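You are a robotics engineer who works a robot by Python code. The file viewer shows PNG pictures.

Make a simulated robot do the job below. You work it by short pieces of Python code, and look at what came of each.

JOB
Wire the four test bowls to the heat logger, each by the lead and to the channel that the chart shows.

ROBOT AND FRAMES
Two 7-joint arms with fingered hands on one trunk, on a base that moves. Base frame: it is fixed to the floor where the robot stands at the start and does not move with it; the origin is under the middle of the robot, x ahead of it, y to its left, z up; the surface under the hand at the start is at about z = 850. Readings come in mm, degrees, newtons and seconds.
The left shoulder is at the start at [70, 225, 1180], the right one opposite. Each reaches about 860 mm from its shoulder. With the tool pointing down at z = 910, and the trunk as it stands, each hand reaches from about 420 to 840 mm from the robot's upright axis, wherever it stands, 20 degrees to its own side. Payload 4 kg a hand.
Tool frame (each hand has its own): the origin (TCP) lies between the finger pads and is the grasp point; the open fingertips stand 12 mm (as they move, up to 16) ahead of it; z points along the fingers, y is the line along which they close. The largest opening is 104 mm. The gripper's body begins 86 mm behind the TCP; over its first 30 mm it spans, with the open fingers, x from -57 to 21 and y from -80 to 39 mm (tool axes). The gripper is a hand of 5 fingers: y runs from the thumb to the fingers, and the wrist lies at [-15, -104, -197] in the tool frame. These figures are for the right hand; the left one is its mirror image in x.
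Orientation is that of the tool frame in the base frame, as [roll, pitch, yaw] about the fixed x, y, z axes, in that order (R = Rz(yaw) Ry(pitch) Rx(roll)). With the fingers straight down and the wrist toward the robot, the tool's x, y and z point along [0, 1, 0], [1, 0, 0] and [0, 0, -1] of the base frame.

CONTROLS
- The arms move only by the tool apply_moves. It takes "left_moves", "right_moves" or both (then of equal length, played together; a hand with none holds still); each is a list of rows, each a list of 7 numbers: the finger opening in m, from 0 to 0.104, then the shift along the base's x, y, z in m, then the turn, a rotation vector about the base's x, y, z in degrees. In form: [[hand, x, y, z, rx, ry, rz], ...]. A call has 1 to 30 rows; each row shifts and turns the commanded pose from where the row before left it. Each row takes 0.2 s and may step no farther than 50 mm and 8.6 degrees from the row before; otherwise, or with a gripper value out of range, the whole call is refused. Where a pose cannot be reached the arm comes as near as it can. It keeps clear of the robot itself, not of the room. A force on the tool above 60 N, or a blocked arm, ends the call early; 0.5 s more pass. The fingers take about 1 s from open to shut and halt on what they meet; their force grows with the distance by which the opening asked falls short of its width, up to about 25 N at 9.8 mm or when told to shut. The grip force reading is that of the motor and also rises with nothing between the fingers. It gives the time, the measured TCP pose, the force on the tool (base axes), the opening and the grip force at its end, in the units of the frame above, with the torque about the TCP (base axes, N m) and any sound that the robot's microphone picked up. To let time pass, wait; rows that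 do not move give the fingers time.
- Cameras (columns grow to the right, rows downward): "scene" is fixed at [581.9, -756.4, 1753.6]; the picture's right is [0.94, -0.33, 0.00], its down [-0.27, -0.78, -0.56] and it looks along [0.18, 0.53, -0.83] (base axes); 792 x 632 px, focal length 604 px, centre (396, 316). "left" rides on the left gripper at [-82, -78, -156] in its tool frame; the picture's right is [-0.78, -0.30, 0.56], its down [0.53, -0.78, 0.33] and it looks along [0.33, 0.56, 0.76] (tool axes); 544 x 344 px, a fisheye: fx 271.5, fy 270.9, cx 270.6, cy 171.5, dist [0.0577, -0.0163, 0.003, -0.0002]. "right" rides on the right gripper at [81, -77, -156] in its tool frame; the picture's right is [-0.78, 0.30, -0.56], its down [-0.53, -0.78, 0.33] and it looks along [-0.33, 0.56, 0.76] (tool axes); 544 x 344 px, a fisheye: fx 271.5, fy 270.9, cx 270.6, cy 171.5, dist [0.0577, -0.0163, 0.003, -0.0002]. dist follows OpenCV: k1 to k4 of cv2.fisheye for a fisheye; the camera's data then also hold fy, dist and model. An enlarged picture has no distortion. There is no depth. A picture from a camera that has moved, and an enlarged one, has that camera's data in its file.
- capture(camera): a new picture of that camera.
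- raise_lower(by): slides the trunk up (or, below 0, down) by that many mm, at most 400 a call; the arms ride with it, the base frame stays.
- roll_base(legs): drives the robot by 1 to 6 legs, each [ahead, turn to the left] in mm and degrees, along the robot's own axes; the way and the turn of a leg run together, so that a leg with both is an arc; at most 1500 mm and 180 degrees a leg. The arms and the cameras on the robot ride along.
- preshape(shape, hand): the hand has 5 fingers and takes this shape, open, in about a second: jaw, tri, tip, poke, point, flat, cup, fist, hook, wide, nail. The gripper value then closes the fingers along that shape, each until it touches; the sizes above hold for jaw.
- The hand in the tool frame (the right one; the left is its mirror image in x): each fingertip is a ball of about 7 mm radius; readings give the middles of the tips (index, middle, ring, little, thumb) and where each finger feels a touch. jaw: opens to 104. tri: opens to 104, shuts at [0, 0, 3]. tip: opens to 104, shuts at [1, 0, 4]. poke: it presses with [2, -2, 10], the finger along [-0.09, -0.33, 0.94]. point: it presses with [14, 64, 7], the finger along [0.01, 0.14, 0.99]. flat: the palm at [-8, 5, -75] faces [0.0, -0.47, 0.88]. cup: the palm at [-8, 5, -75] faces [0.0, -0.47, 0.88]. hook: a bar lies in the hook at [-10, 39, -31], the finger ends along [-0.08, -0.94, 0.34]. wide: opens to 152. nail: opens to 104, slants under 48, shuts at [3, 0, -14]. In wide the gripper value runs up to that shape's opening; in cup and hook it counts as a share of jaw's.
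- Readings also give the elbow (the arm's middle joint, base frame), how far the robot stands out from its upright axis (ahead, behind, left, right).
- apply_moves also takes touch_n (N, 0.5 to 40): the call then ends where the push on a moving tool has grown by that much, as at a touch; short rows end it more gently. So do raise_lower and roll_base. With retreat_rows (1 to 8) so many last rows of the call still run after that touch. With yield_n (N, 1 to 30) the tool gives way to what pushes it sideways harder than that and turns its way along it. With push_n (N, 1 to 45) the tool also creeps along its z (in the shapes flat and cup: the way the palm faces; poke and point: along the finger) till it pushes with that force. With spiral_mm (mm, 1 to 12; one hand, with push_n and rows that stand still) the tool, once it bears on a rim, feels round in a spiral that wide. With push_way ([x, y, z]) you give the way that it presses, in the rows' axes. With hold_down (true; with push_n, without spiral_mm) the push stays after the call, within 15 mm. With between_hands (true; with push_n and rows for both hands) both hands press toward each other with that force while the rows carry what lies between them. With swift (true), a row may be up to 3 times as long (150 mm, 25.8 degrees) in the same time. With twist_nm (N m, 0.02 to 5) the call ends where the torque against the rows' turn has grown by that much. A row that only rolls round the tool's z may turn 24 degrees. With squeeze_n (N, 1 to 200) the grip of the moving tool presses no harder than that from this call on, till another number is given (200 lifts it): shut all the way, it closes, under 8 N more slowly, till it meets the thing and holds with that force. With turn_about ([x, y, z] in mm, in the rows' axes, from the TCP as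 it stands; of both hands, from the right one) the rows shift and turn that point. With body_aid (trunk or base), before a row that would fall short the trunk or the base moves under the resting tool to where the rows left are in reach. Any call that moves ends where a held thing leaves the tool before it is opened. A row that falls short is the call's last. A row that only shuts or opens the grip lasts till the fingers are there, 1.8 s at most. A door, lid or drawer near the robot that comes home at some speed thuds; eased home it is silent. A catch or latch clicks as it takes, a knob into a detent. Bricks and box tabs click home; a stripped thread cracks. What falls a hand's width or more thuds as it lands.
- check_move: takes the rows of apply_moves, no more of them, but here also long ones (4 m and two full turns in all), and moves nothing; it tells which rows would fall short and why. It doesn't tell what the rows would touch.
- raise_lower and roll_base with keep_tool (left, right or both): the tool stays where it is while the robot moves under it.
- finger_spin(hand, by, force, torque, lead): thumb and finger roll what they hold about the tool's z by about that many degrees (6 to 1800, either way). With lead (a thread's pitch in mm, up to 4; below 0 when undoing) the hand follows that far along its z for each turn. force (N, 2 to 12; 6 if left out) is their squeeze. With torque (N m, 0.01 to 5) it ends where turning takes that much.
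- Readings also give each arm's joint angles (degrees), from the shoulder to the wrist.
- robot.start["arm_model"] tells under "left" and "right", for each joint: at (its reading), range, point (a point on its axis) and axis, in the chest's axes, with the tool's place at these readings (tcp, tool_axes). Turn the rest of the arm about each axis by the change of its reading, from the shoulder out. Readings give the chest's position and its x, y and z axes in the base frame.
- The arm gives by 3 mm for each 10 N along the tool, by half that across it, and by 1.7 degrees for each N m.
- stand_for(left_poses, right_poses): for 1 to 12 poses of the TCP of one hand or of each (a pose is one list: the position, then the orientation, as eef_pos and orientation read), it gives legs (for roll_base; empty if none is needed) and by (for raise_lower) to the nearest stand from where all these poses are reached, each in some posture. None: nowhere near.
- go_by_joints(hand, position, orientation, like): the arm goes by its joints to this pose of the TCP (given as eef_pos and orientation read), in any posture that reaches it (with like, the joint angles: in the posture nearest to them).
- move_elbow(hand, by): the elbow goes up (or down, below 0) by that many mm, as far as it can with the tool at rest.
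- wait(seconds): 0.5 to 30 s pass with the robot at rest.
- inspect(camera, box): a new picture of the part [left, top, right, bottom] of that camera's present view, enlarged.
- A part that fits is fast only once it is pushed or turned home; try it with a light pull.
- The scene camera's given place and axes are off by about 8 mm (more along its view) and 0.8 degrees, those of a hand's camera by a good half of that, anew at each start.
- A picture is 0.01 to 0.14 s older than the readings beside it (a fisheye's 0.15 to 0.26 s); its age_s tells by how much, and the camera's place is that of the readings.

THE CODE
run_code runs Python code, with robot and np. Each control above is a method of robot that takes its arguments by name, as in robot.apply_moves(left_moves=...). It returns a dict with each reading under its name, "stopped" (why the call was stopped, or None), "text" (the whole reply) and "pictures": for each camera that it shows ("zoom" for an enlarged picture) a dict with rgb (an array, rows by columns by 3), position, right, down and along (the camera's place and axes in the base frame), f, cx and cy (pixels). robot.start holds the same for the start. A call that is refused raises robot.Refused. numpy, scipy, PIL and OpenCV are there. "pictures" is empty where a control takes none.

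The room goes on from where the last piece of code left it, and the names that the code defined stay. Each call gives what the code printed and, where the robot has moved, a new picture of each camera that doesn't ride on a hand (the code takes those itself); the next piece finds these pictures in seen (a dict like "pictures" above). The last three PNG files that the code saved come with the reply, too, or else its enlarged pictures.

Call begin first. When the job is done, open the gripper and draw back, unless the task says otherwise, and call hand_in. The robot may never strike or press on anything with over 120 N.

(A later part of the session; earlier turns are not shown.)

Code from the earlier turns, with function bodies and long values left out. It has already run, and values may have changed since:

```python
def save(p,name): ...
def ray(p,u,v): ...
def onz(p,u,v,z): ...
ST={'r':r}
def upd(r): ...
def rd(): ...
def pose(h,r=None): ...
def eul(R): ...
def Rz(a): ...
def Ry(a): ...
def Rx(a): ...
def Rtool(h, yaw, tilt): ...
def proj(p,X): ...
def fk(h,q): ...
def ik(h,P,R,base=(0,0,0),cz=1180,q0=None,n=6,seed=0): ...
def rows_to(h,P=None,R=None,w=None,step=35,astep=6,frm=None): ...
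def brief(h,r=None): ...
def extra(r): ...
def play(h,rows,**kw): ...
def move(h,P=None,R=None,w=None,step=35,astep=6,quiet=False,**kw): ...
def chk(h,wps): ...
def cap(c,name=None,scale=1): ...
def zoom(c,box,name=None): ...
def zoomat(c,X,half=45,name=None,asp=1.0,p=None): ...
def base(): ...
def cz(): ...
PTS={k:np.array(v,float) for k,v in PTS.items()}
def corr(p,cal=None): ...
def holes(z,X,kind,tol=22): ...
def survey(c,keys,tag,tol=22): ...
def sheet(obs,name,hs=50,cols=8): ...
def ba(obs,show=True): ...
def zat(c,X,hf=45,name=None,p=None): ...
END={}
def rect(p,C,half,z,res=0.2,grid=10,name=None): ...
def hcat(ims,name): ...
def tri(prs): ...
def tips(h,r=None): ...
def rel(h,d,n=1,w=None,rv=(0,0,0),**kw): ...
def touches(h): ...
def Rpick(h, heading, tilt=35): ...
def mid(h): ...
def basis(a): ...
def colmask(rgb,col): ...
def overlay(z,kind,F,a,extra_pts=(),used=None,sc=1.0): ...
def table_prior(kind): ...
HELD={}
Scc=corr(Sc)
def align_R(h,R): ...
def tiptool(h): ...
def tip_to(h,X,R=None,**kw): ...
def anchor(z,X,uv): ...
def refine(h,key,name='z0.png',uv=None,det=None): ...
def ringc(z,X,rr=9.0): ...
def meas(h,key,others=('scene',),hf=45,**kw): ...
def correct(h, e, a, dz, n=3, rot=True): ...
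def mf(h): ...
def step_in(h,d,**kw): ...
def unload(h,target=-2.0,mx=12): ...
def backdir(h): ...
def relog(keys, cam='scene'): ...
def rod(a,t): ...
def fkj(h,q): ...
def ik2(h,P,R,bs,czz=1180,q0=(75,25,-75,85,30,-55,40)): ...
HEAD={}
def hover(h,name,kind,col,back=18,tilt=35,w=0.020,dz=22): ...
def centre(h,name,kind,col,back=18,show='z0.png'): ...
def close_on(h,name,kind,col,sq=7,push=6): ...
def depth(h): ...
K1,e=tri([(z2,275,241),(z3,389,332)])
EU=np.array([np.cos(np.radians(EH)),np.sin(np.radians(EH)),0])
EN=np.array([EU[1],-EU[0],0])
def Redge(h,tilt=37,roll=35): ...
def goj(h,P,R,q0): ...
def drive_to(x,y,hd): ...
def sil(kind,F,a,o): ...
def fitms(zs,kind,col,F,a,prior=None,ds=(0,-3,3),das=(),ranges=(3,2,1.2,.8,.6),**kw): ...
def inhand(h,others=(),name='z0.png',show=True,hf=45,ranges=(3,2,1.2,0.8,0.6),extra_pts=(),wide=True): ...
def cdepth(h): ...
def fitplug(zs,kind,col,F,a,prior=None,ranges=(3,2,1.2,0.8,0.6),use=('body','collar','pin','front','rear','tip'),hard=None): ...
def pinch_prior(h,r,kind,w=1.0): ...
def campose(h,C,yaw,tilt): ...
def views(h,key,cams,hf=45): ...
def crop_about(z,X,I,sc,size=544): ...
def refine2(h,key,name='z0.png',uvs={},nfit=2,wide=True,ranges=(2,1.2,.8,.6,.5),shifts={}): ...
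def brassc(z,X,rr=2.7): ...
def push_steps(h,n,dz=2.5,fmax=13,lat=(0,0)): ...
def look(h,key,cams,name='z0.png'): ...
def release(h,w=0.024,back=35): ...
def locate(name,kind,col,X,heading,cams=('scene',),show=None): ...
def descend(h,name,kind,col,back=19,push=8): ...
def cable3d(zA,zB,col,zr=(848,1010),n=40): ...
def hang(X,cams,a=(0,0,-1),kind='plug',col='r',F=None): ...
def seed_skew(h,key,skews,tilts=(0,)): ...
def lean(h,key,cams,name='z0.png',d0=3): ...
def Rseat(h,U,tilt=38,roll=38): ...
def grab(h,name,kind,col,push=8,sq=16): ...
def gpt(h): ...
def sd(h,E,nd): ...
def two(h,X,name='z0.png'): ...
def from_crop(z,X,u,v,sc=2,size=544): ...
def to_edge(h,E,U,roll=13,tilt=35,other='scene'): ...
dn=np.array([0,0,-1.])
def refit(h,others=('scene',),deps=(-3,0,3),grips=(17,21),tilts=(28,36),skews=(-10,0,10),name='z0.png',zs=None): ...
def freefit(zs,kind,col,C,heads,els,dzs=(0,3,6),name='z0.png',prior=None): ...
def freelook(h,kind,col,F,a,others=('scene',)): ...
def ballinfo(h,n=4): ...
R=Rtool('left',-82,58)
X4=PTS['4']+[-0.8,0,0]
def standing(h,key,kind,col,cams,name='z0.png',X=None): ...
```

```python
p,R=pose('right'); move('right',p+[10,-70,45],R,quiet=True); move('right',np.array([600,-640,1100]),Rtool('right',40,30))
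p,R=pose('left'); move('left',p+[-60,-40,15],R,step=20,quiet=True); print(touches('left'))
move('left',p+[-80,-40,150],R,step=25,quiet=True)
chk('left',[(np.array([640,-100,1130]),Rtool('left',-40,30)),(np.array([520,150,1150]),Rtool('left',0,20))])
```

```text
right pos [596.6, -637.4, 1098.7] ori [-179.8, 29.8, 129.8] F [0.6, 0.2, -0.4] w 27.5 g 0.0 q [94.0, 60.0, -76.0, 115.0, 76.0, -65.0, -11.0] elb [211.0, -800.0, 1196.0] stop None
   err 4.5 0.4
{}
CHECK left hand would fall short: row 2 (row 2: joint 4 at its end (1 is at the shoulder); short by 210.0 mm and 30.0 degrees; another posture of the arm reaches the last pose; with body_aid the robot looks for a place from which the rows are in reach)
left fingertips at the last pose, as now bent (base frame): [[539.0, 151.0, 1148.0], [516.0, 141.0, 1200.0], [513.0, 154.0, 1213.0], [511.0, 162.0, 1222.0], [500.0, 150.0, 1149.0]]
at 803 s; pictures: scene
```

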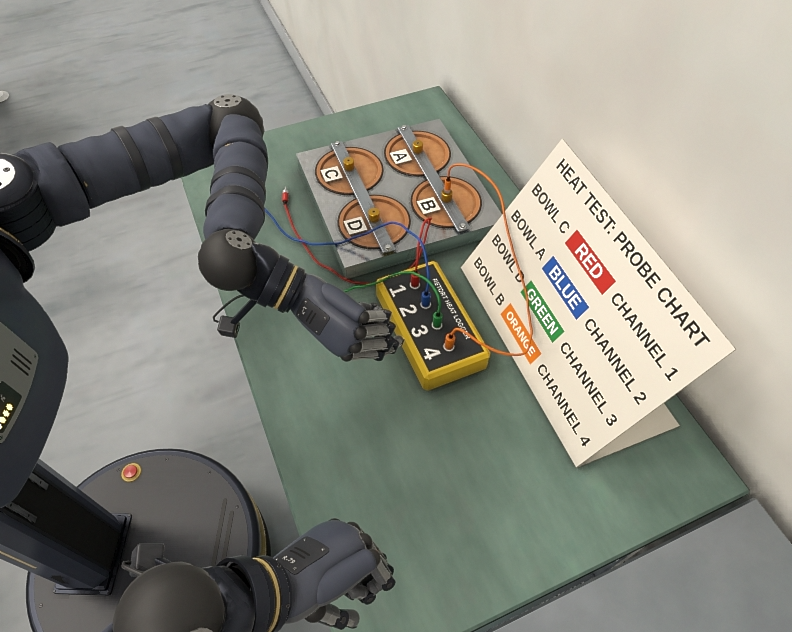

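```python
bx,by,bh=base(); B=np.array([bx,by,0])
PL=B+Rz(bh)@np.array([540,260,1130]); RL=Rtool('left',bh-25,20)
PR=B+Rz(bh)@np.array([540,-260,1130]); RR=Rtool('right',bh+25,20)
t1=chk('left',[(PL,RL)]); t2=chk('right',[(PR,RR)])
if 'every row' in t1 and 'every row' in t2:
    move('left',PL,RL); move('right',PR,RR)
    drive_to(170,-10,13); rd(); brief('left'); brief('right')
```

```text
CHECK every row is in reach
left fingertips at the last pose, as now bent (base frame): [[755.0, -196.0, 1128.0], [732.0, -186.0, 1180.0], [739.0, -175.0, 1193.0], [744.0, -168.0, 1202.0], [727.0, -168.0, 1129.0]]
CHECK every row is in reach
right fingertips at the last pose, as now bent (base frame): [[587.0, -675.0, 1127.0], [562.0, -668.0, 1178.0], [560.0, -681.0, 1191.0], [560.0, -689.0, 1201.0], [546.0, -678.0, 1128.0]]
left pos [740.5, -182.2, 1130.8] ori [179.7, -20.1, 45.6] F [-0.3, -0.2, 0.1] w 24.8 g 0.1 q [86.0, 56.0, -58.0, 115.0, 65.0, -92.0, 20.0] elb [564.0, 124.0, 1181.0] stop None
   err 1.0 0.3
right pos [568.4, -673.6, 1129.8] ori [179.6, 20.2, 95.3] F [-0.6, 0.9, -0.2] w 27.5 g 0.0 q [99.0, 59.0, -75.0, 115.0, 69.0, -84.0, 23.0] elb [216.0, -798.0, 1218.0] stop None
   err 2.1 0.4
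(168.4, -11.4, 12.3) None
left pos [639.3, 360.6, 1130.9] ori [179.6, -20.0, 77.6] F [-0.06, 0.1, 0.02] w 24.8 g 0.1 q [86.0, 56.0, -58.0, 115.0, 65.0, -92.0, 20.0] elb [327.0, 524.0, 1177.0] stop None
right pos [754.8, -147.2, 1130.6] ori [180.0, 20.1, 127.7] F [-0.15, 0.1, 0.19] w 27.5 g 0.0 q [99.0, 58.0, -75.0, 114.0, 70.0, -84.0, 23.0] elb [526.0, -438.0, 1219.0] stop None
at 817 s; pictures: scene
```

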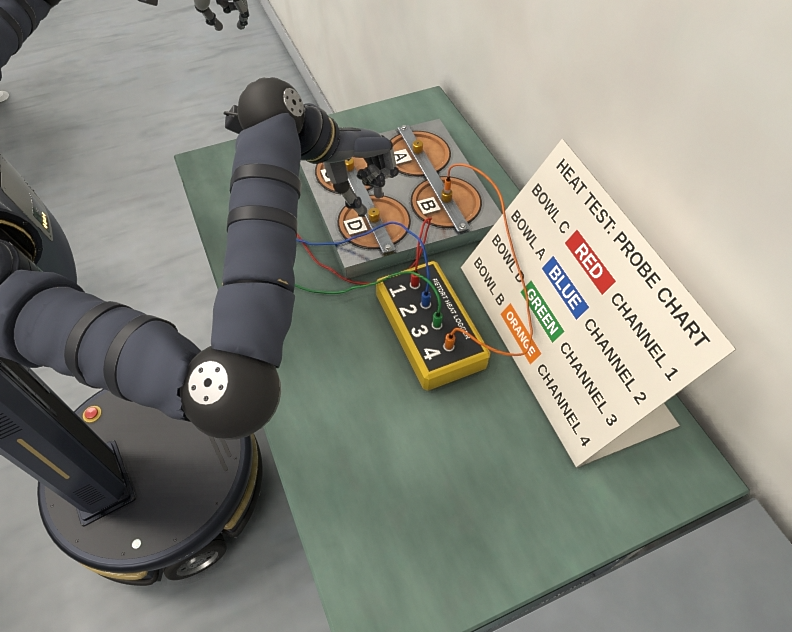

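```python
move('right',np.array([640,-560,1090]),Rtool('right',0,10))
Pc,Rc=campose('left',(560,330,1200),-40,10); print(Pc)
rd(); cap('left','z1.png',2); zoom('scene',[200,120,500,360],'z0.png')
```

```text
right pos [641.9, -561.2, 1089.3] ori [-179.8, 9.5, 90.3] F [0.2, 0.2, -0.6] w 27.5 g 0.1 q [92.0, 113.0, -72.0, 104.0, 84.0, -74.0, 0.0] elb [247.0, -542.0, 1180.0] stop None
   err 2.4 0.6
[ 688.37  362.42 1060.52]
at 820 s; pictures: scene, z1.png, z0.png
```

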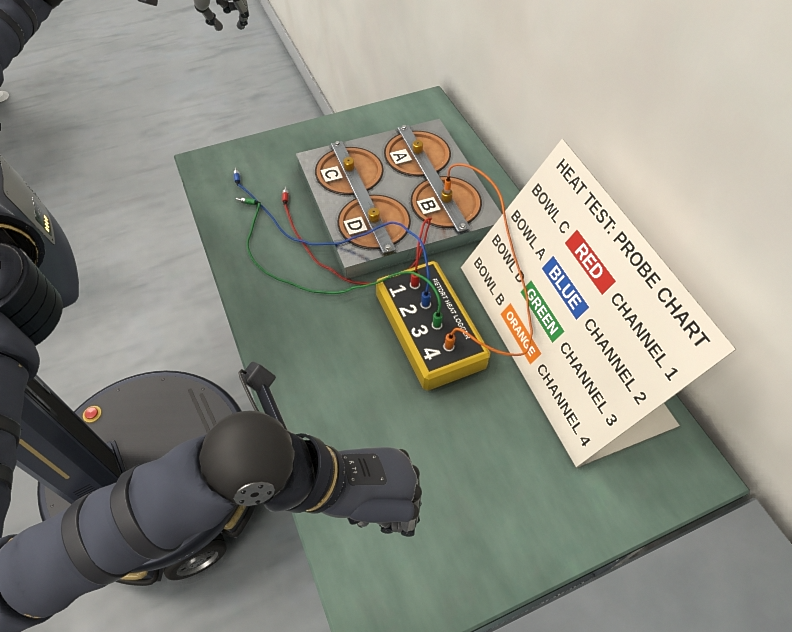

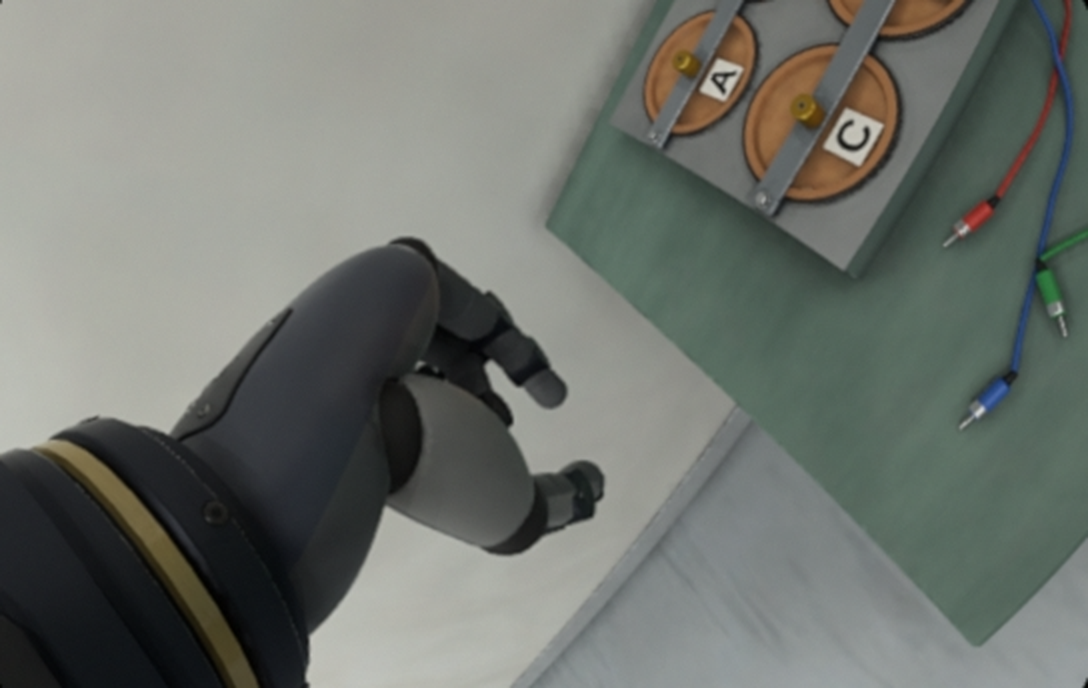

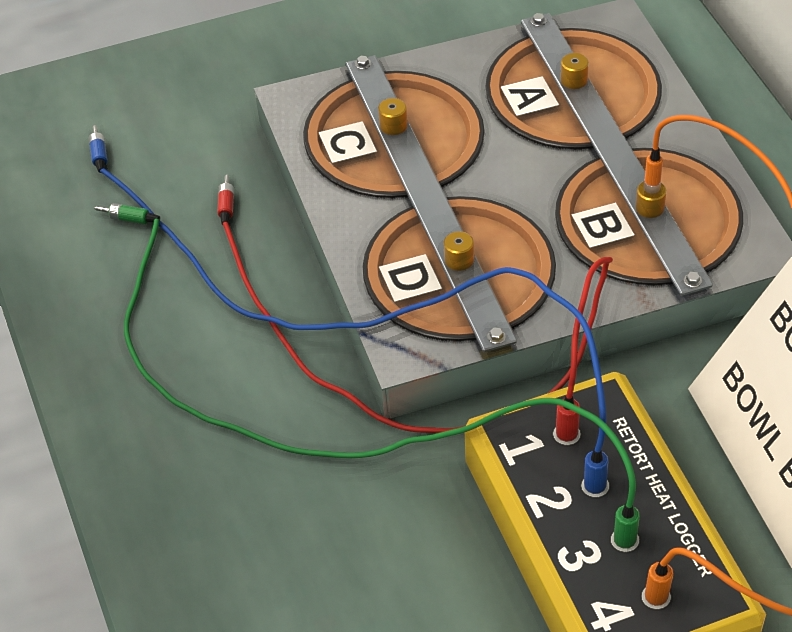

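```python
for nm,col,px,hd in (('bP','b',(237,178),72),('rP','r',(285.5,197),72),('gP','g',(248.5,200.5),150)):
    X=onz(Scc,*px,855.8); F,a,ims=locate(nm,'probe',col,X,hd,cams=('scene',)); globals()['im_'+nm]=ims[0]
hcat([im_bP,im_rP,im_gP],'z0.png')
for nm in ('bP','rP','gP'):
    R=Rpick('right',HEAD[nm],35)
    for q0 in ((55,10,-73,90,8,-73,112),(80,40,-75,100,45,-70,40)):
        m,q,pts=ik2('right',END[nm],R,base(),cz(),q0=q0); print(nm,round(m),q.round(0),pts[3].round(0))
for k in 'ACD':
    for psi in (70,80,90):
        m,q,pts=ik2('right',PTS[k]+[0,0,22],Rtool('right',psi,60),base(),cz(),q0=(70,40,-90,100,5,-50,10)); print(k,psi,round(m),q.round(0),pts[3].round(0))
```

```text
bP [580.77 269.88 855.79] 85.4 [53]
rP [665.64 181.87 855.78] 75.4 [57]
gP [591.64 191.26 855.81] 149.3 [54]
bP 24 [ 47.   1. -81.  99.   2. -84. 117.] [ 520. -148.  955.]
bP 24 [ 48.   1. -82.  99.   3. -84. 117.] [ 522. -148.  957.]
rP 32 [ 47.  13. -74. 104.   4. -83. 117.] [ 532. -220.  958.]
rP 32 [ 47.  13. -75. 104.   4. -83. 118.] [ 534. -220.  960.]
gP 46 [ 68.  23. -90.  92.  87. -35.  25.] [ 590. -264. 1059.]
gP 45 [ 58.  22. -77.  92.  80. -45.  24.] [ 569. -263. 1015.]
A 70 17 [ 75.  -6. -84.  37.  14. -37.  -0.] [ 580.  -95. 1093.]
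A 80 23 [ 75.  -0. -85.  44.  22. -29. -10.] [ 592. -128. 1093.]
A 90 27 [ 77.   4. -91.  45.  40. -18. -25.] [ 600. -150. 1104.]
C 70 30 [ 68.   7. -86.  83.   3. -69.  10.] [ 589. -168. 1057.]
C 80 35 [ 68.  12. -86.  88.   6. -59.   5.] [ 593. -199. 1059.]
C 90 40 [ 69.  17. -86.  90.  11. -47.  -1.] [ 595. -227. 1065.]
D 70 38 [ 66.  33. -84. 106.   4. -66.   9.] [ 577. -318. 1060.]
D 80 36 [ 66.  38. -85. 108.   7. -53.   4.] [ 569. -346. 1070.]
D 90 37 [ 68.  43. -86. 107.  12. -39.  -2.] [ 562. -369. 1084.]
at 820 s; pictures: z0.png
```

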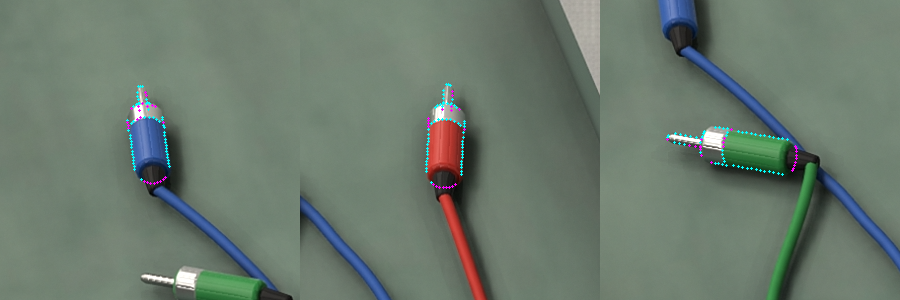

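```python
R=Rpick('right',HEAD['bP'],35)
wp=[(np.array([630,-150,1070]),Rtool('right',0,-5)),(np.array([595,180,1000]),Rtool('right',-3,-28)),(END['bP']+[0,-4,70],R)]
t=chk('right',wp)
if 'every row' in t:
    for P_,R_ in wp[:2]: move('right',P_,R_,w=0.020,quiet=True)
    hover('right','bP','probe','b',back=19,w=0.020)
    brief('right')
    F,a,ims=locate('bP','probe','b',END['bP'],HEAD['bP'],cams=('right',),show='z0.png')
```

```text
CHECK every row is in reach
right fingertips at the last pose, as now bent (base frame): [[600.0, 265.0, 923.0], [573.0, 231.0, 959.0], [569.0, 213.0, 957.0], [567.0, 200.0, 956.0], [560.0, 268.0, 924.0]]
right pos [631.2, -153.5, 1070.0] ori [180.0, -4.9, 89.7] F [0.0, -0.9, 0.4] w 19.8 g 0.1 q [88.0, 70.0, -67.0, 141.0, 70.0, -95.0, 81.0] elb [483.0, -480.0, 1187.0] stop None
   err 3.7 0.3
right pos [592.9, 184.3, 997.3] ori [179.7, -27.5, 87.0] F [-0.1, -0.8, -0.4] w 19.8 g 0.1 q [77.0, 12.0, -82.0, 119.0, 35.0, -97.0, 123.0] elb [607.0, -195.0, 1114.0] stop None
   err 5.5 0.6
right pos [578.2, 262.1, 885.2] ori [-179.8, -35.2, 85.5] F [0.16, -0.17, 0.06] w 19.8 g 0.0 q [66.0, 2.0, -95.0, 104.0, 16.0, -84.0, 134.0] elb [580.0, -144.0, 1043.0] stop None
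bP [581.08 269.45 855.76] 85.3 [49]
at 829 s; pictures: scene, z0.png
```

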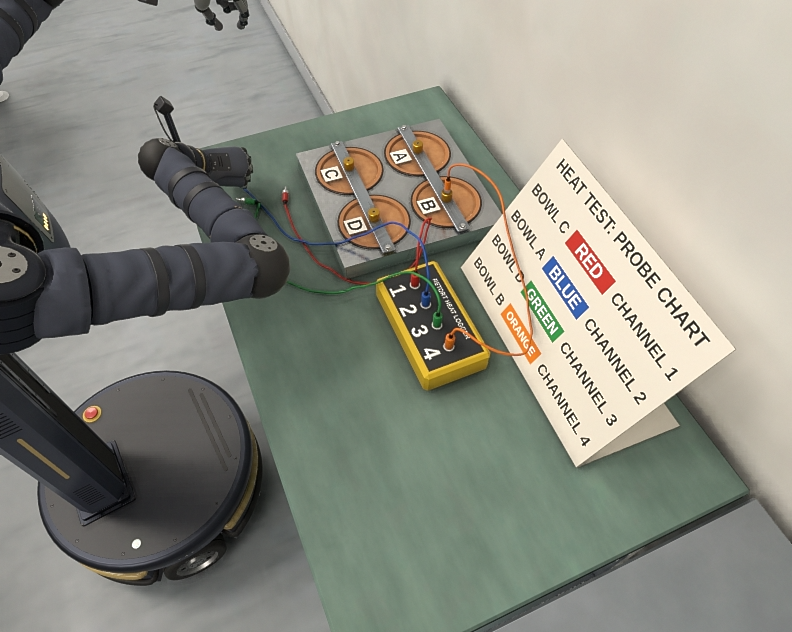

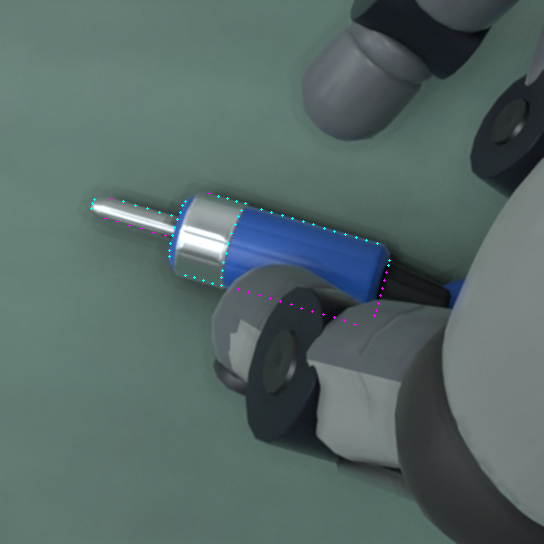

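```python
d,F,a=descend('right','bP','probe','b',back=18.5)
print(ST['r']['right_fingertips'])
```

```text
bP [581.08 269.45 855.77] 85.3 [48]
offset [2.46 1.96 0.  ] z 885.2
bP [579.96 269.1  855.76] 85.2 [49]
offset [-2.97 -1.99  0.  ] z 872.4
  >> stopped in row 8 (right hand): the force on the tool changed by as much as was asked; the commanded pose now lies on the row's line, as far along as the tool got
STOPPED stopped in row 8 (right hand): the force on the tool changed by as much as was asked; the commanded pose now lies on the row's line, as far along as the tool got
right pos [581.3, 263.1, 863.0] ori [-179.7, -35.7, 85.1] F [-0.56, -1.27, 6.83] w 19.2 g 0.2 q [63.0, 3.0, -97.0, 102.0, 13.0, -82.0, 135.0] elb [573.0, -146.0, 1031.0] stop None
{'right_touch': [[-4.7, 17.8, 11.0], None, None, None, [-5.1, -19.6, 11.2]]}
bP [580.21 268.97 855.78] 85.1 [66]
offset [-1.54  0.47  0.  ] z 863.0
[[0.2, 16.8, 3.9], [-7.5, -4.2, -47.2], [-24.8, -7.4, -56.0], [-36.2, -8.7, -61.1], [1.7, -17.4, 3.2]]
at 835 s; pictures: scene, z1.png, z0.png
```

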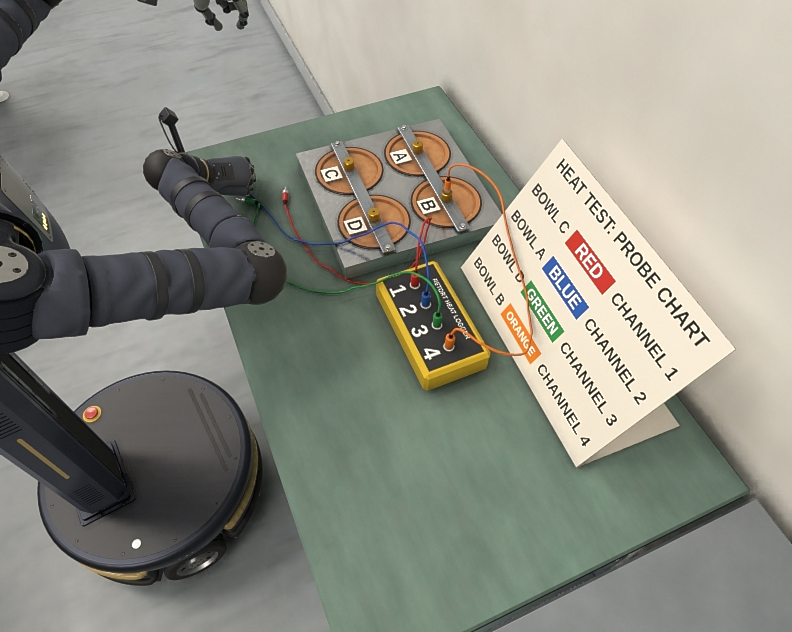

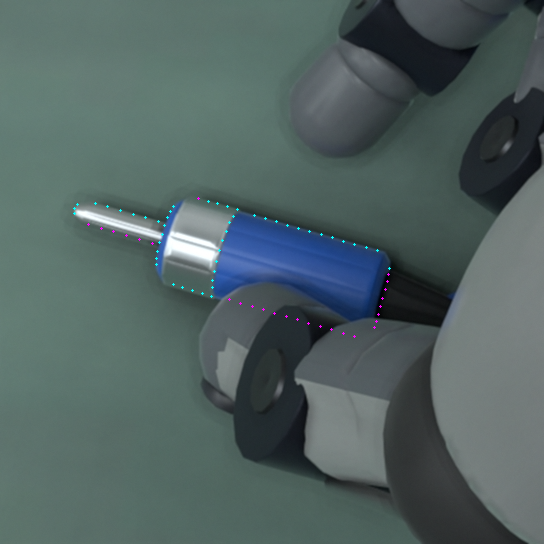

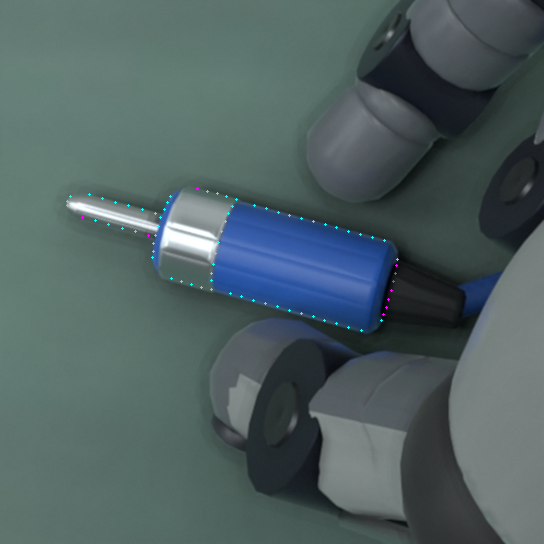

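```python
print(K1,EU,EN, onz(Scc,297,152,886))
K1z=np.r_[K1[:2],886.]
Eb=K1z+np.r_[EU[:2],0]*295+np.r_[EN[:2],0]*3.5; print(Eb)
grab('right','bP','probe','b')
ballinfo('right',2)
rel('right',(0,0,25),n=3); cdepth('right')
if ST['r'].get('right_touch'):
    N=to_edge('right',Eb,np.r_[EU[:2],0],roll=21,other='left')
```

```text
[726.38 -61.99 886.  ] [-0.04  1.    0.  ] [1.   0.04 0.  ] [715.23 271.78 886.  ]
[717.01 232.88 886.  ]
right pos [580.7, 264.4, 860.8] ori [179.9, -35.7, 85.2] F [-0.92, -0.22, 7.22] w 7.7 g 16.0 q [63.0, 2.0, -97.0, 101.0, 13.0, -82.0, 135.0] elb [573.0, -146.0, 1034.0] stop None
bP [579.36 270.52 855.77] 86.8 [44]
depth of axis beyond TCP 5.04 grip from front 19.1
contacts [[0.9, 5.2, 5.3], None, None, None, [0.9, -6.2, 5.5]] [3.8, 3.9] g 16.0 w 7.7
  >> stopped in row 4 (right hand): the held thing left the tool; the commanded pose is now the measured one
STOPPED stopped in row 4 (right hand): the held thing left the tool; the commanded pose is now the measured one
contacts None [] g 8.8 w 0.2
Traceback (most recent call last):
  File "code162", line 4, in <module>
    grab('right','bP','probe','b')
    ~~~~^^^^^^^^^^^^^^^^^^^^^^^^^^
  File "code102", line 7, in grab
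    if not ST['r'].get(h+'_touch'): raise RuntimeError('not held')
                                    ^^^^^^^^^^^^^^^^^^^^^^^^^^^^^^
RuntimeError: not held
at 838 s; pictures: scene, 1498_zoom.png
```

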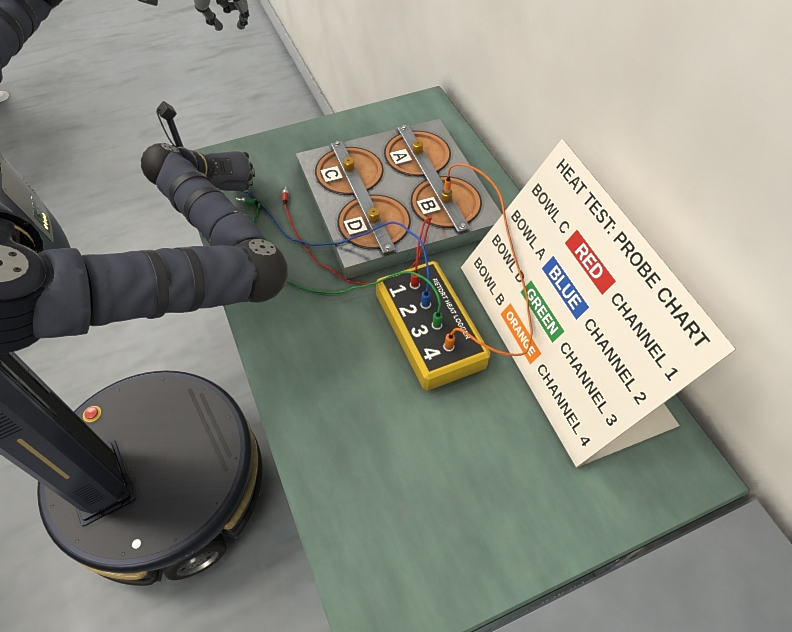

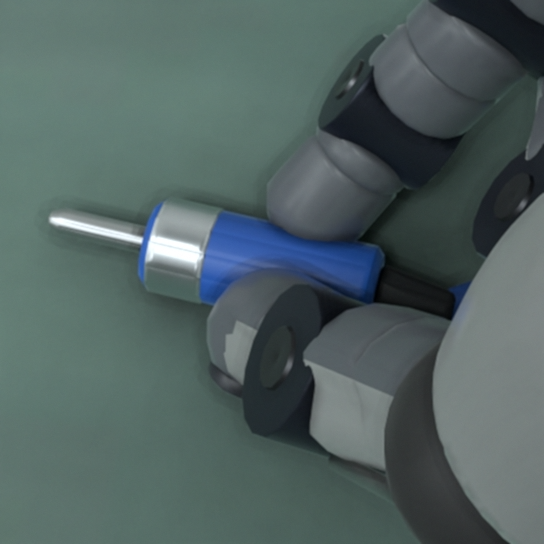

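```python
print(pose('right')[0])
rel('right',(0,0,8),n=3,w=0.020); rd()
F,a,ims=locate('bP','probe','b',END['bP'],HEAD['bP'],cams=('right',),show='z0.png'); cap('right','z1.png',1.5)
```

```text
[580.6 263.3 873. ]
bP [577.47 268.05 855.76] 87.0 [53]
at 840 s; pictures: scene, z0.png, z1.png
```

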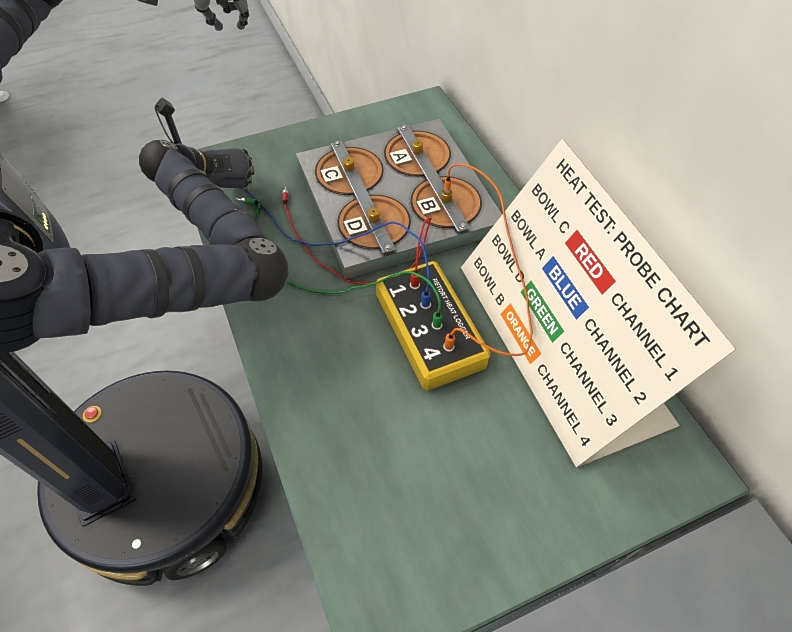

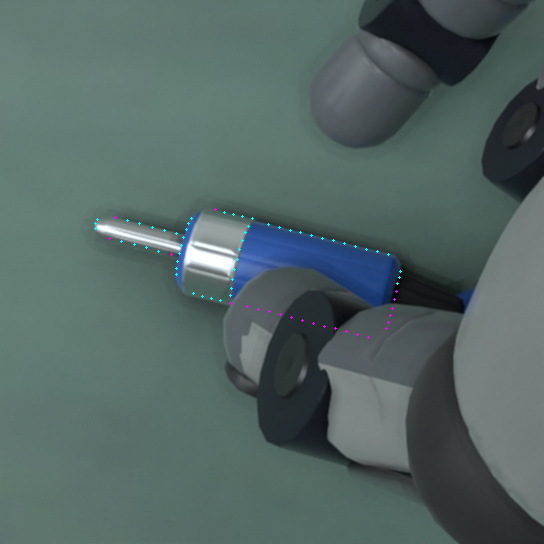

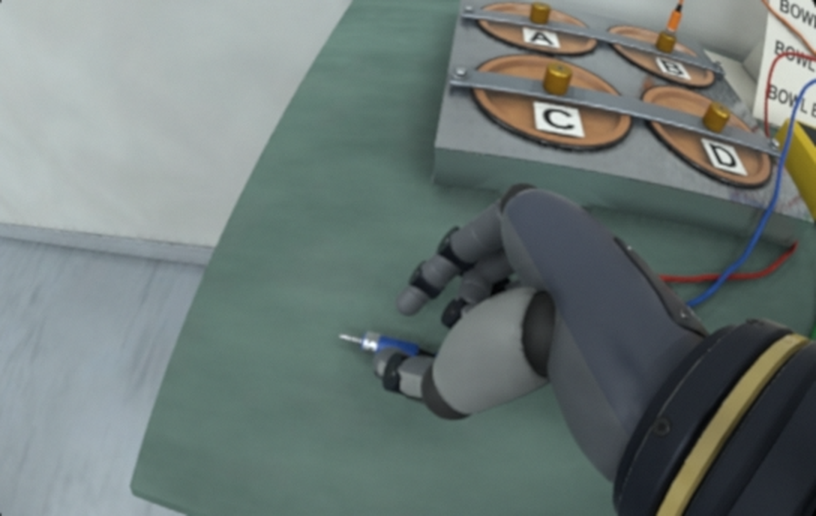

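```python
def grab2(h,name,kind,col,push=11,sq=7):
    rel(h,(0,0,0),n=5,w=0.0,push_n=push,push_way=[0,0,-1],squeeze_n=sq); brief(h)
    F,a,ims=locate(name,kind,col,END[name],HEAD[name],cams=(h,))
    p,R=pose(h); HELD[h]=dict(kind=kind,col=col,F=R.T@(F-p),a=R.T@a); depth(h); cdepth(h)
    rel(h,(0,0,16),n=4); cdepth(h)
    if not ST['r'].get(h+'_touch'): print('NOT HELD'); return False
    ballinfo(h,2); return bool(ST['r'].get(h+'_touch'))
d,F,a=descend('right','bP','probe','b',back=18,push=10)
ok=grab2('right','bP','probe','b')
if ok: rd(); F,a=inhand('right',['left'])
```

```text
bP [577.45 268.03 855.76] 86.9 [54]
offset [-2.06  1.04  0.  ] z 881.5
bP [577.85 267.57 855.73] 86.8 [65]
offset [-0.16 -0.92  0.  ] z 871.0
  >> stopped in row 6 (right hand): the force on the tool changed by as much as was asked; the commanded pose now lies on the row's line, as far along as the tool got
STOPPED stopped in row 6 (right hand): the force on the tool changed by as much as was asked; the commanded pose now lies on the row's line, as far along as the tool got
right pos [577.6, 263.2, 861.1] ori [180.0, -35.5, 85.3] F [0.34, -0.6, 8.31] w 22.0 g 7.1 q [63.0, 2.0, -96.0, 102.0, 13.0, -82.0, 135.0] elb [570.0, -146.0, 1030.0] stop None
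{'right_touch': [[-5.2, 16.4, 11.3], None, None, None, [-4.8, -19.1, 11.2]]}
bP [578.72 269.01 855.75] 86.8 [65]
offset [0.8 0.9 0. ] z 861.1
right pos [578.5, 262.0, 859.8] ori [180.0, -35.5, 85.3] F [-0.25, -1.57, 11.33] w 15.2 g 6.4 q [62.0, 2.0, -96.0, 102.0, 12.0, -82.0, 135.0] elb [571.0, -147.0, 1030.0] stop None
bP [576.58 267.67 855.74] 87.2 [48]
depth of axis beyond TCP 4.07 grip from front 18.7
contacts [[-0.5, 7.2, 5.7], None, None, None, [-0.3, -10.4, 7.2]] [4.9, 6.0] g 6.4 w 15.2
contacts [[-0.3, 6.0, 4.3], None, None, None, [0.6, -6.9, 4.5]] [3.7, 3.3] g 3.3 w 12.3
balls [[1.1, 11.2, 2.8], [1.9, -11.7, 2.7]] dist 22.9 n [1.6 1.1] contacts n [3.9 1.9] axis 4.1 w 12.1 g 3.1
in hand F [11.06 -0.75 20.05] a [ 0.82 -0.09  0.57] tilt 34.8 | world tip [578.1  298.27 860.13] a [-0.01  1.    0.01] [52, 43]
depth of axis beyond TCP 10.15 grip from front 18.6
at 849 s; pictures: scene, z1.png, z0.png
```

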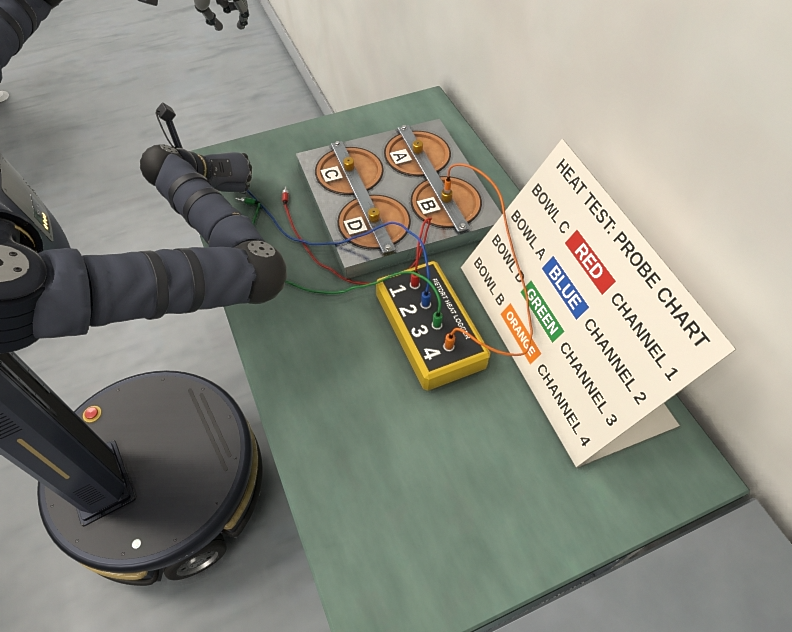

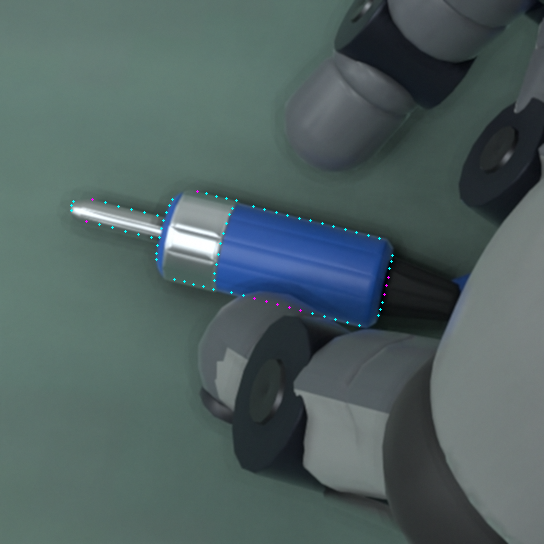

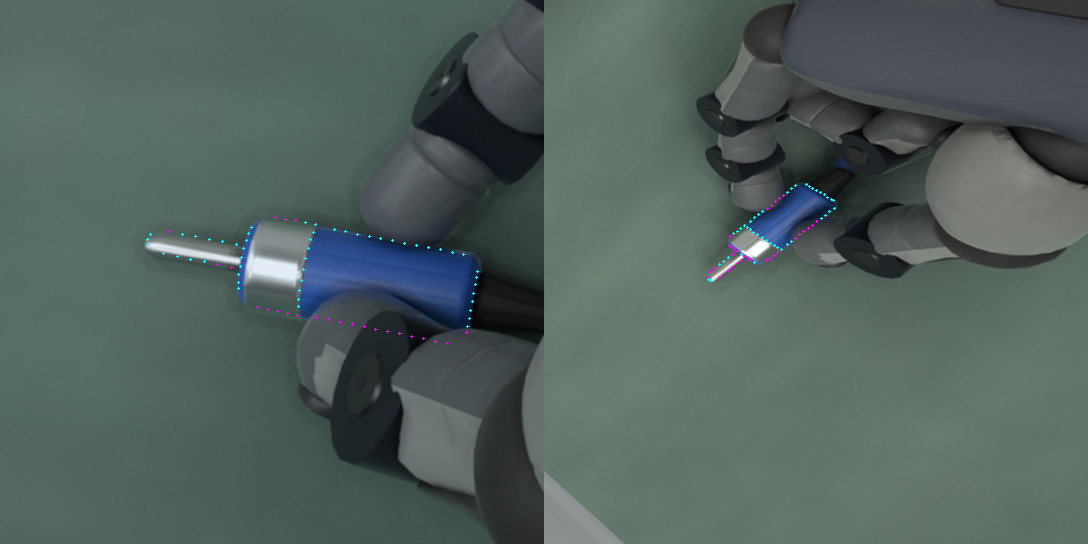

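```python
print(pose('right')[0])
H=HELD['right']; H['F']=np.array([13.5,-0.5,15.]); H['a']=np.array([0.82,-0.05,0.57])
F,a=inhand('right',[]); ballinfo('right',4)
```

```text
[577.2 263.9 870.1]
in hand F [11.87 -1.64 18.43] a [ 0.82 -0.1   0.56] tilt 34.4 | world tip [577.08 298.07 862.02] a [-0.01  1.    0.01] [49]
depth of axis beyond TCP 8.5 grip from front 18.4
balls [[1.1, 11.2, 2.8], [1.9, -11.7, 2.7]] dist 22.9 n [1.7 1.2] contacts n [3.4 2.8] axis 8.5 w 12.1 g 3.1
at 851 s; pictures: scene, z0.png
```

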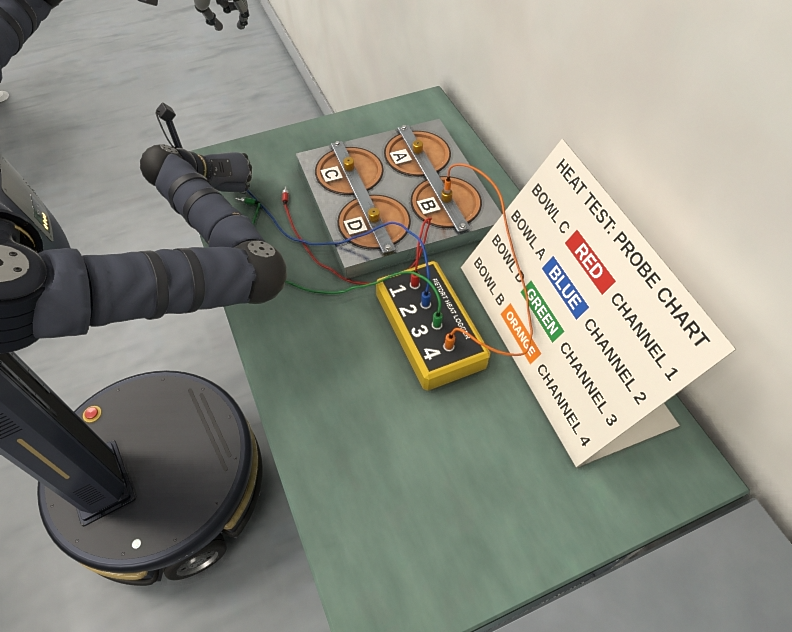

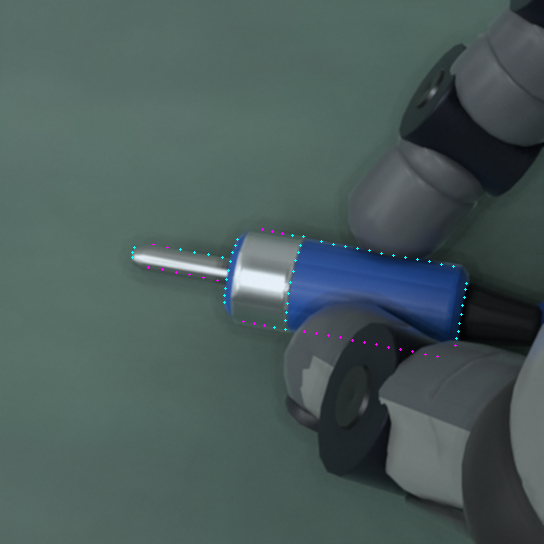

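```python
U3=np.r_[EU[:2],0]
H=HELD['right']; H['F']=np.array([12.6,-1.6,17.3])
rel('right',(30,-5,12),n=4); cdepth('right')
rel('right',(45,-15,26),n=6); cdepth('right')
if ST['r'].get('right_touch'):
    N=to_edge('right',Eb,U3,roll=21,other='left')
```

```text
contacts [[-0.2, 5.4, 3.8], None, None, None, [0.9, -6.1, 4.9]] [3.2, 3.5] g 3.2 w 12.1
contacts [[0.2, 5.0, 4.7], None, None, None, [0.9, -5.4, 4.9]] [3.8, 3.5] g 3.1 w 12.1
contacts [[0.7, 5.1, 4.3], None, None, None, [0.8, -4.7, 4.5]] [3.2, 3.3] g 3.2 w 12.1
by pose: in 1.5 above 5.9
in hand F [14.28 -1.75 15.89] a [ 0.79 -0.04  0.61] tilt 37.4 | world tip [714.21 266.14 898.36] a [-0.06  1.   -0.06] [50, 46]
depth of axis beyond TCP 3.93 grip from front 19.0
by fit: in -0.7 above 8.4
at 858 s; pictures: scene, z0.png
```

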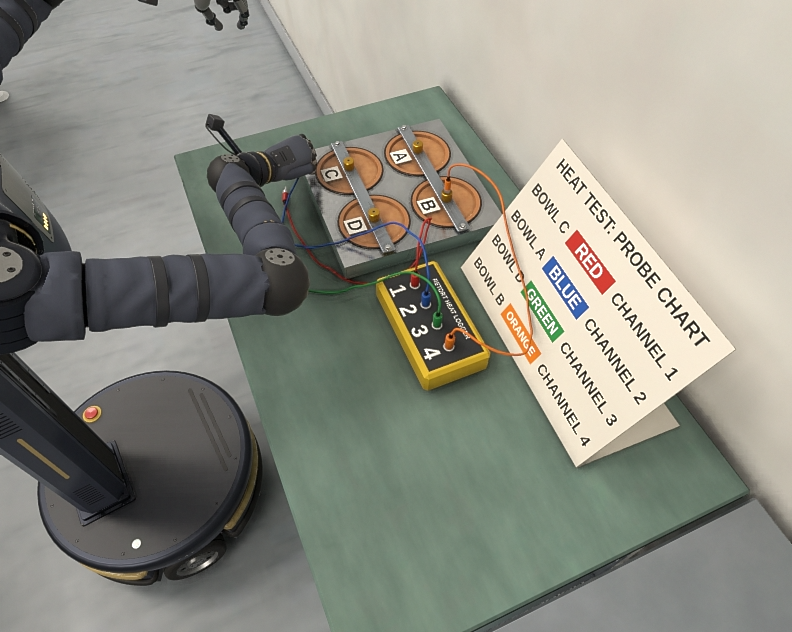

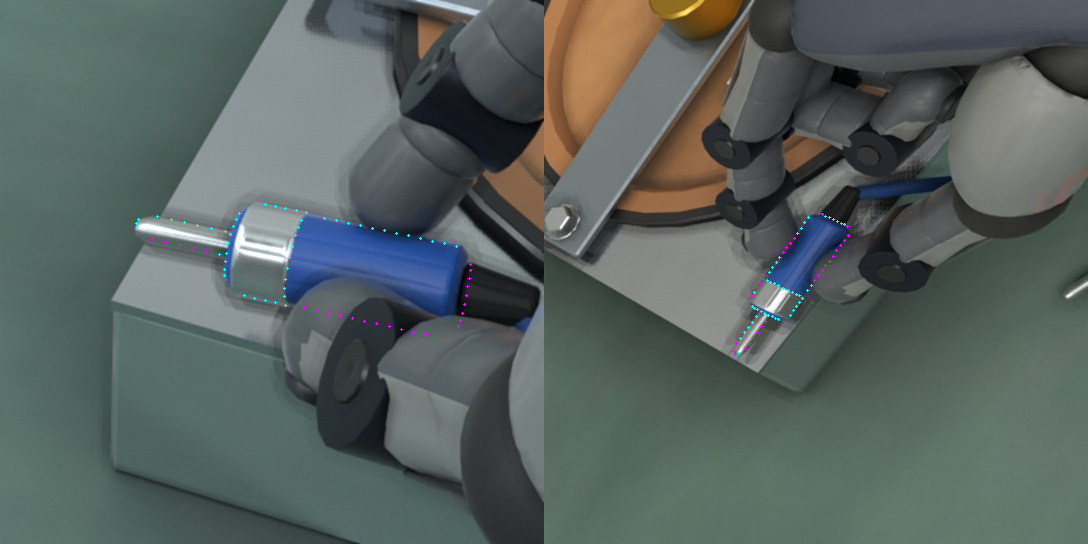

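```python
zs=HELD['right']['zs']; p,R=pose('right'); G=p+R@gpt('right')
for z,pts in ((zs[0],[(112,302),(283,352)]),(zs[1],[(216,373),(274,295)])):
    for uv in pts:
        X=onz(corr(z),*uv,886); print(z['cam'],X,'probe axis inside by',round((G-X)@N,1))
print(G,p)
```

```text
right [711.09 268.13 886.  ] probe axis inside by 3.7
right [712.01 243.89 886.  ] probe axis inside by 3.8
left [710.33 267.58 886.  ] probe axis inside by 4.5
left [712.85 240.71 886.  ] probe axis inside by 3.1
[716.31 233.41 900.22] [715.8 231.6 904.3]
at 858 s; pictures: none, as the robot has not moved
```

```python
rel('right',-N*1.2+[0,0,-4],n=2)
rel('right',(0,0,-8),n=8,touch_n=1.2); sd('right',Eb,dn)
z_t=pose('right')[0][2]
r=rel('right',(0,0,0),n=3,squeeze_n=1.5); sd('right',Eb,dn)
for i in range(7):
    step_in('right',(0,0,-1.1)); sd('right',Eb,dn)
    if mf('right')[2]>6 or pose('right')[0][2]<z_t-2.8: break
ballinfo('right',3)
F,a=inhand('right',['left'])
```

```text
>> stopped in row 7 (right hand): the force on the tool changed by as much as was asked; the commanded pose now lies on the row's line, as far along as the tool got
STOPPED stopped in row 7 (right hand): the force on the tool changed by as much as was asked; the commanded pose now lies on the row's line, as far along as the tool got
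TCP along push -10.9 F along 0.8 | contacts [[0.9, 6.4, 3.9], None, None, None, [1.1, -4.6, 4.2]] [2.5, 2.7] g 2.5 w 12.6
TCP along push -11.1 F along 0.8 | contacts [[-0.1, 6.7, 4.4], None, None, None, [1.1, -5.0, 4.9]] [3.6, 3.2] g 1.1 w 11.5
z [713.6 231.3 896.4] F [0.84 0.16 1.71] w 11.4 g 2.2
TCP along push -10.4 F along 1.7 | contacts [[-0.2, 5.9, 4.8], None, None, None, [0.2, -5.0, 4.8]] [3.9, 3.7] g 2.2 w 11.4
z [714.6 230.4 895.9] F [0.42 0.15 1.97] w 11.5 g 1.7
TCP along push -9.9 F along 2.0 | contacts [[1.2, 7.8, 4.5], None, None, None, [-0.6, -5.7, 5.5]] [2.8, 4.7] g 1.7 w 11.5
z [713.9 230.9 892.3] F [0.71 0.19 0.87] w 9.6 g 1.8
TCP along push -6.3 F along 0.9 | contacts [[1.7, 6.8, 2.6], None, None, None, [1.2, -4.2, 2.1]] [1.0, 0.9] g 1.8 w 9.6
balls [[1.1, 12.1, 3.8], [-0.5, -12.4, 3.0]] dist 24.6 n [2.3 2.7] contacts n [1.5 1.9] axis 3.9 w 8.3 g 1.4
in hand F [18.58 -0.78 11.11] a [ 0.83 -0.04  0.55] tilt 33.6 | world tip [710.43 266.27 893.75] a [-0.09  1.    0.  ] [60, 47]
depth of axis beyond TCP -1.02 grip from front 19.8
at 866 s; pictures: scene, z0.png
```

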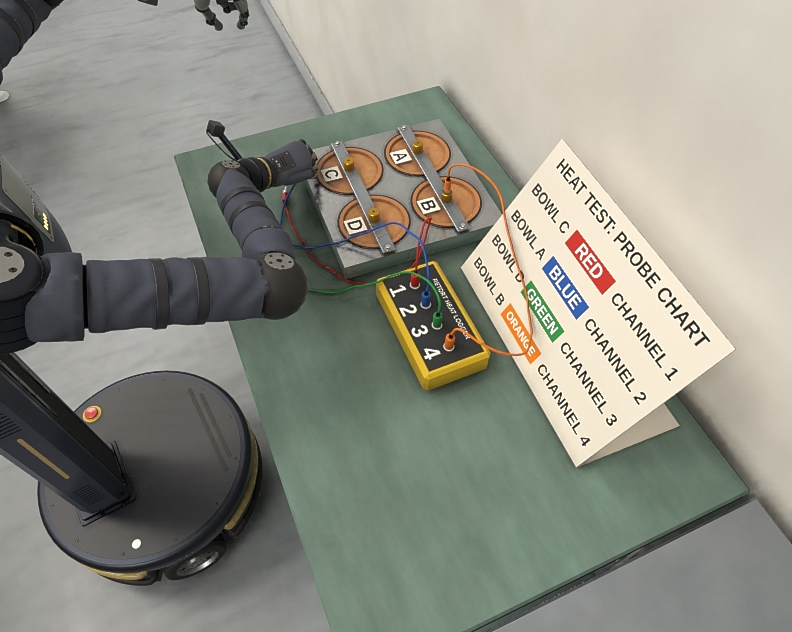

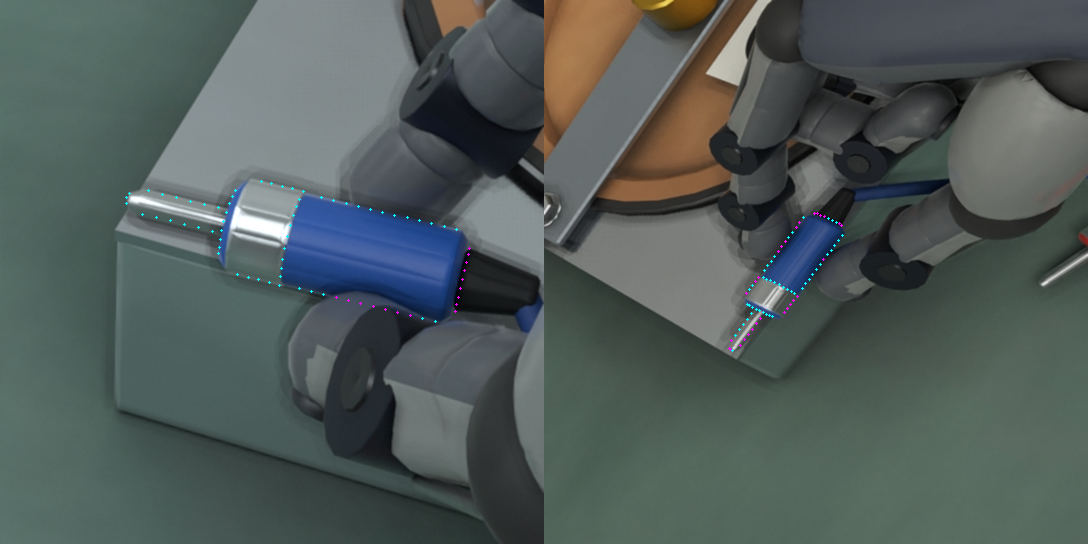

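```python
rel('right',(0,0,0),n=2,squeeze_n=6); ballinfo('right',2)
rel('right',(0,0,8),n=3); ballinfo('right',2)
rel('right',(0,0,0),n=2,squeeze_n=16); ballinfo('right',3)
rd(); F,a=inhand('right',['left'])
```

```text
balls [[1.1, 11.0, 3.8], [-0.5, -12.4, 3.0]] dist 23.5 n [2.6 2.8] contacts n [1.8 1.5] axis -1.0 w 7.3 g 3.3
balls [[1.5, 12.8, 4.2], [0.1, -11.0, 3.6]] dist 23.8 n [2.7 2.9] contacts n [2.3 1.8] axis -1.0 w 7.6 g 3.0
balls [[0.9, 11.5, 4.6], [0.1, -11.0, 3.6]] dist 22.5 n [3.3 2.9] contacts n [1.5 1.1] axis -1.0 w 6.7 g 6.9
in hand F [16.04 -0.19 13.46] a [ 0.76 -0.04  0.65] tilt 40.5 | world tip [711.58 265.57 898.49] a [-0.04  0.99 -0.11] [47, 39]
depth of axis beyond TCP -0.16 grip from front 18.8
at 871 s; pictures: scene, z0.png
```

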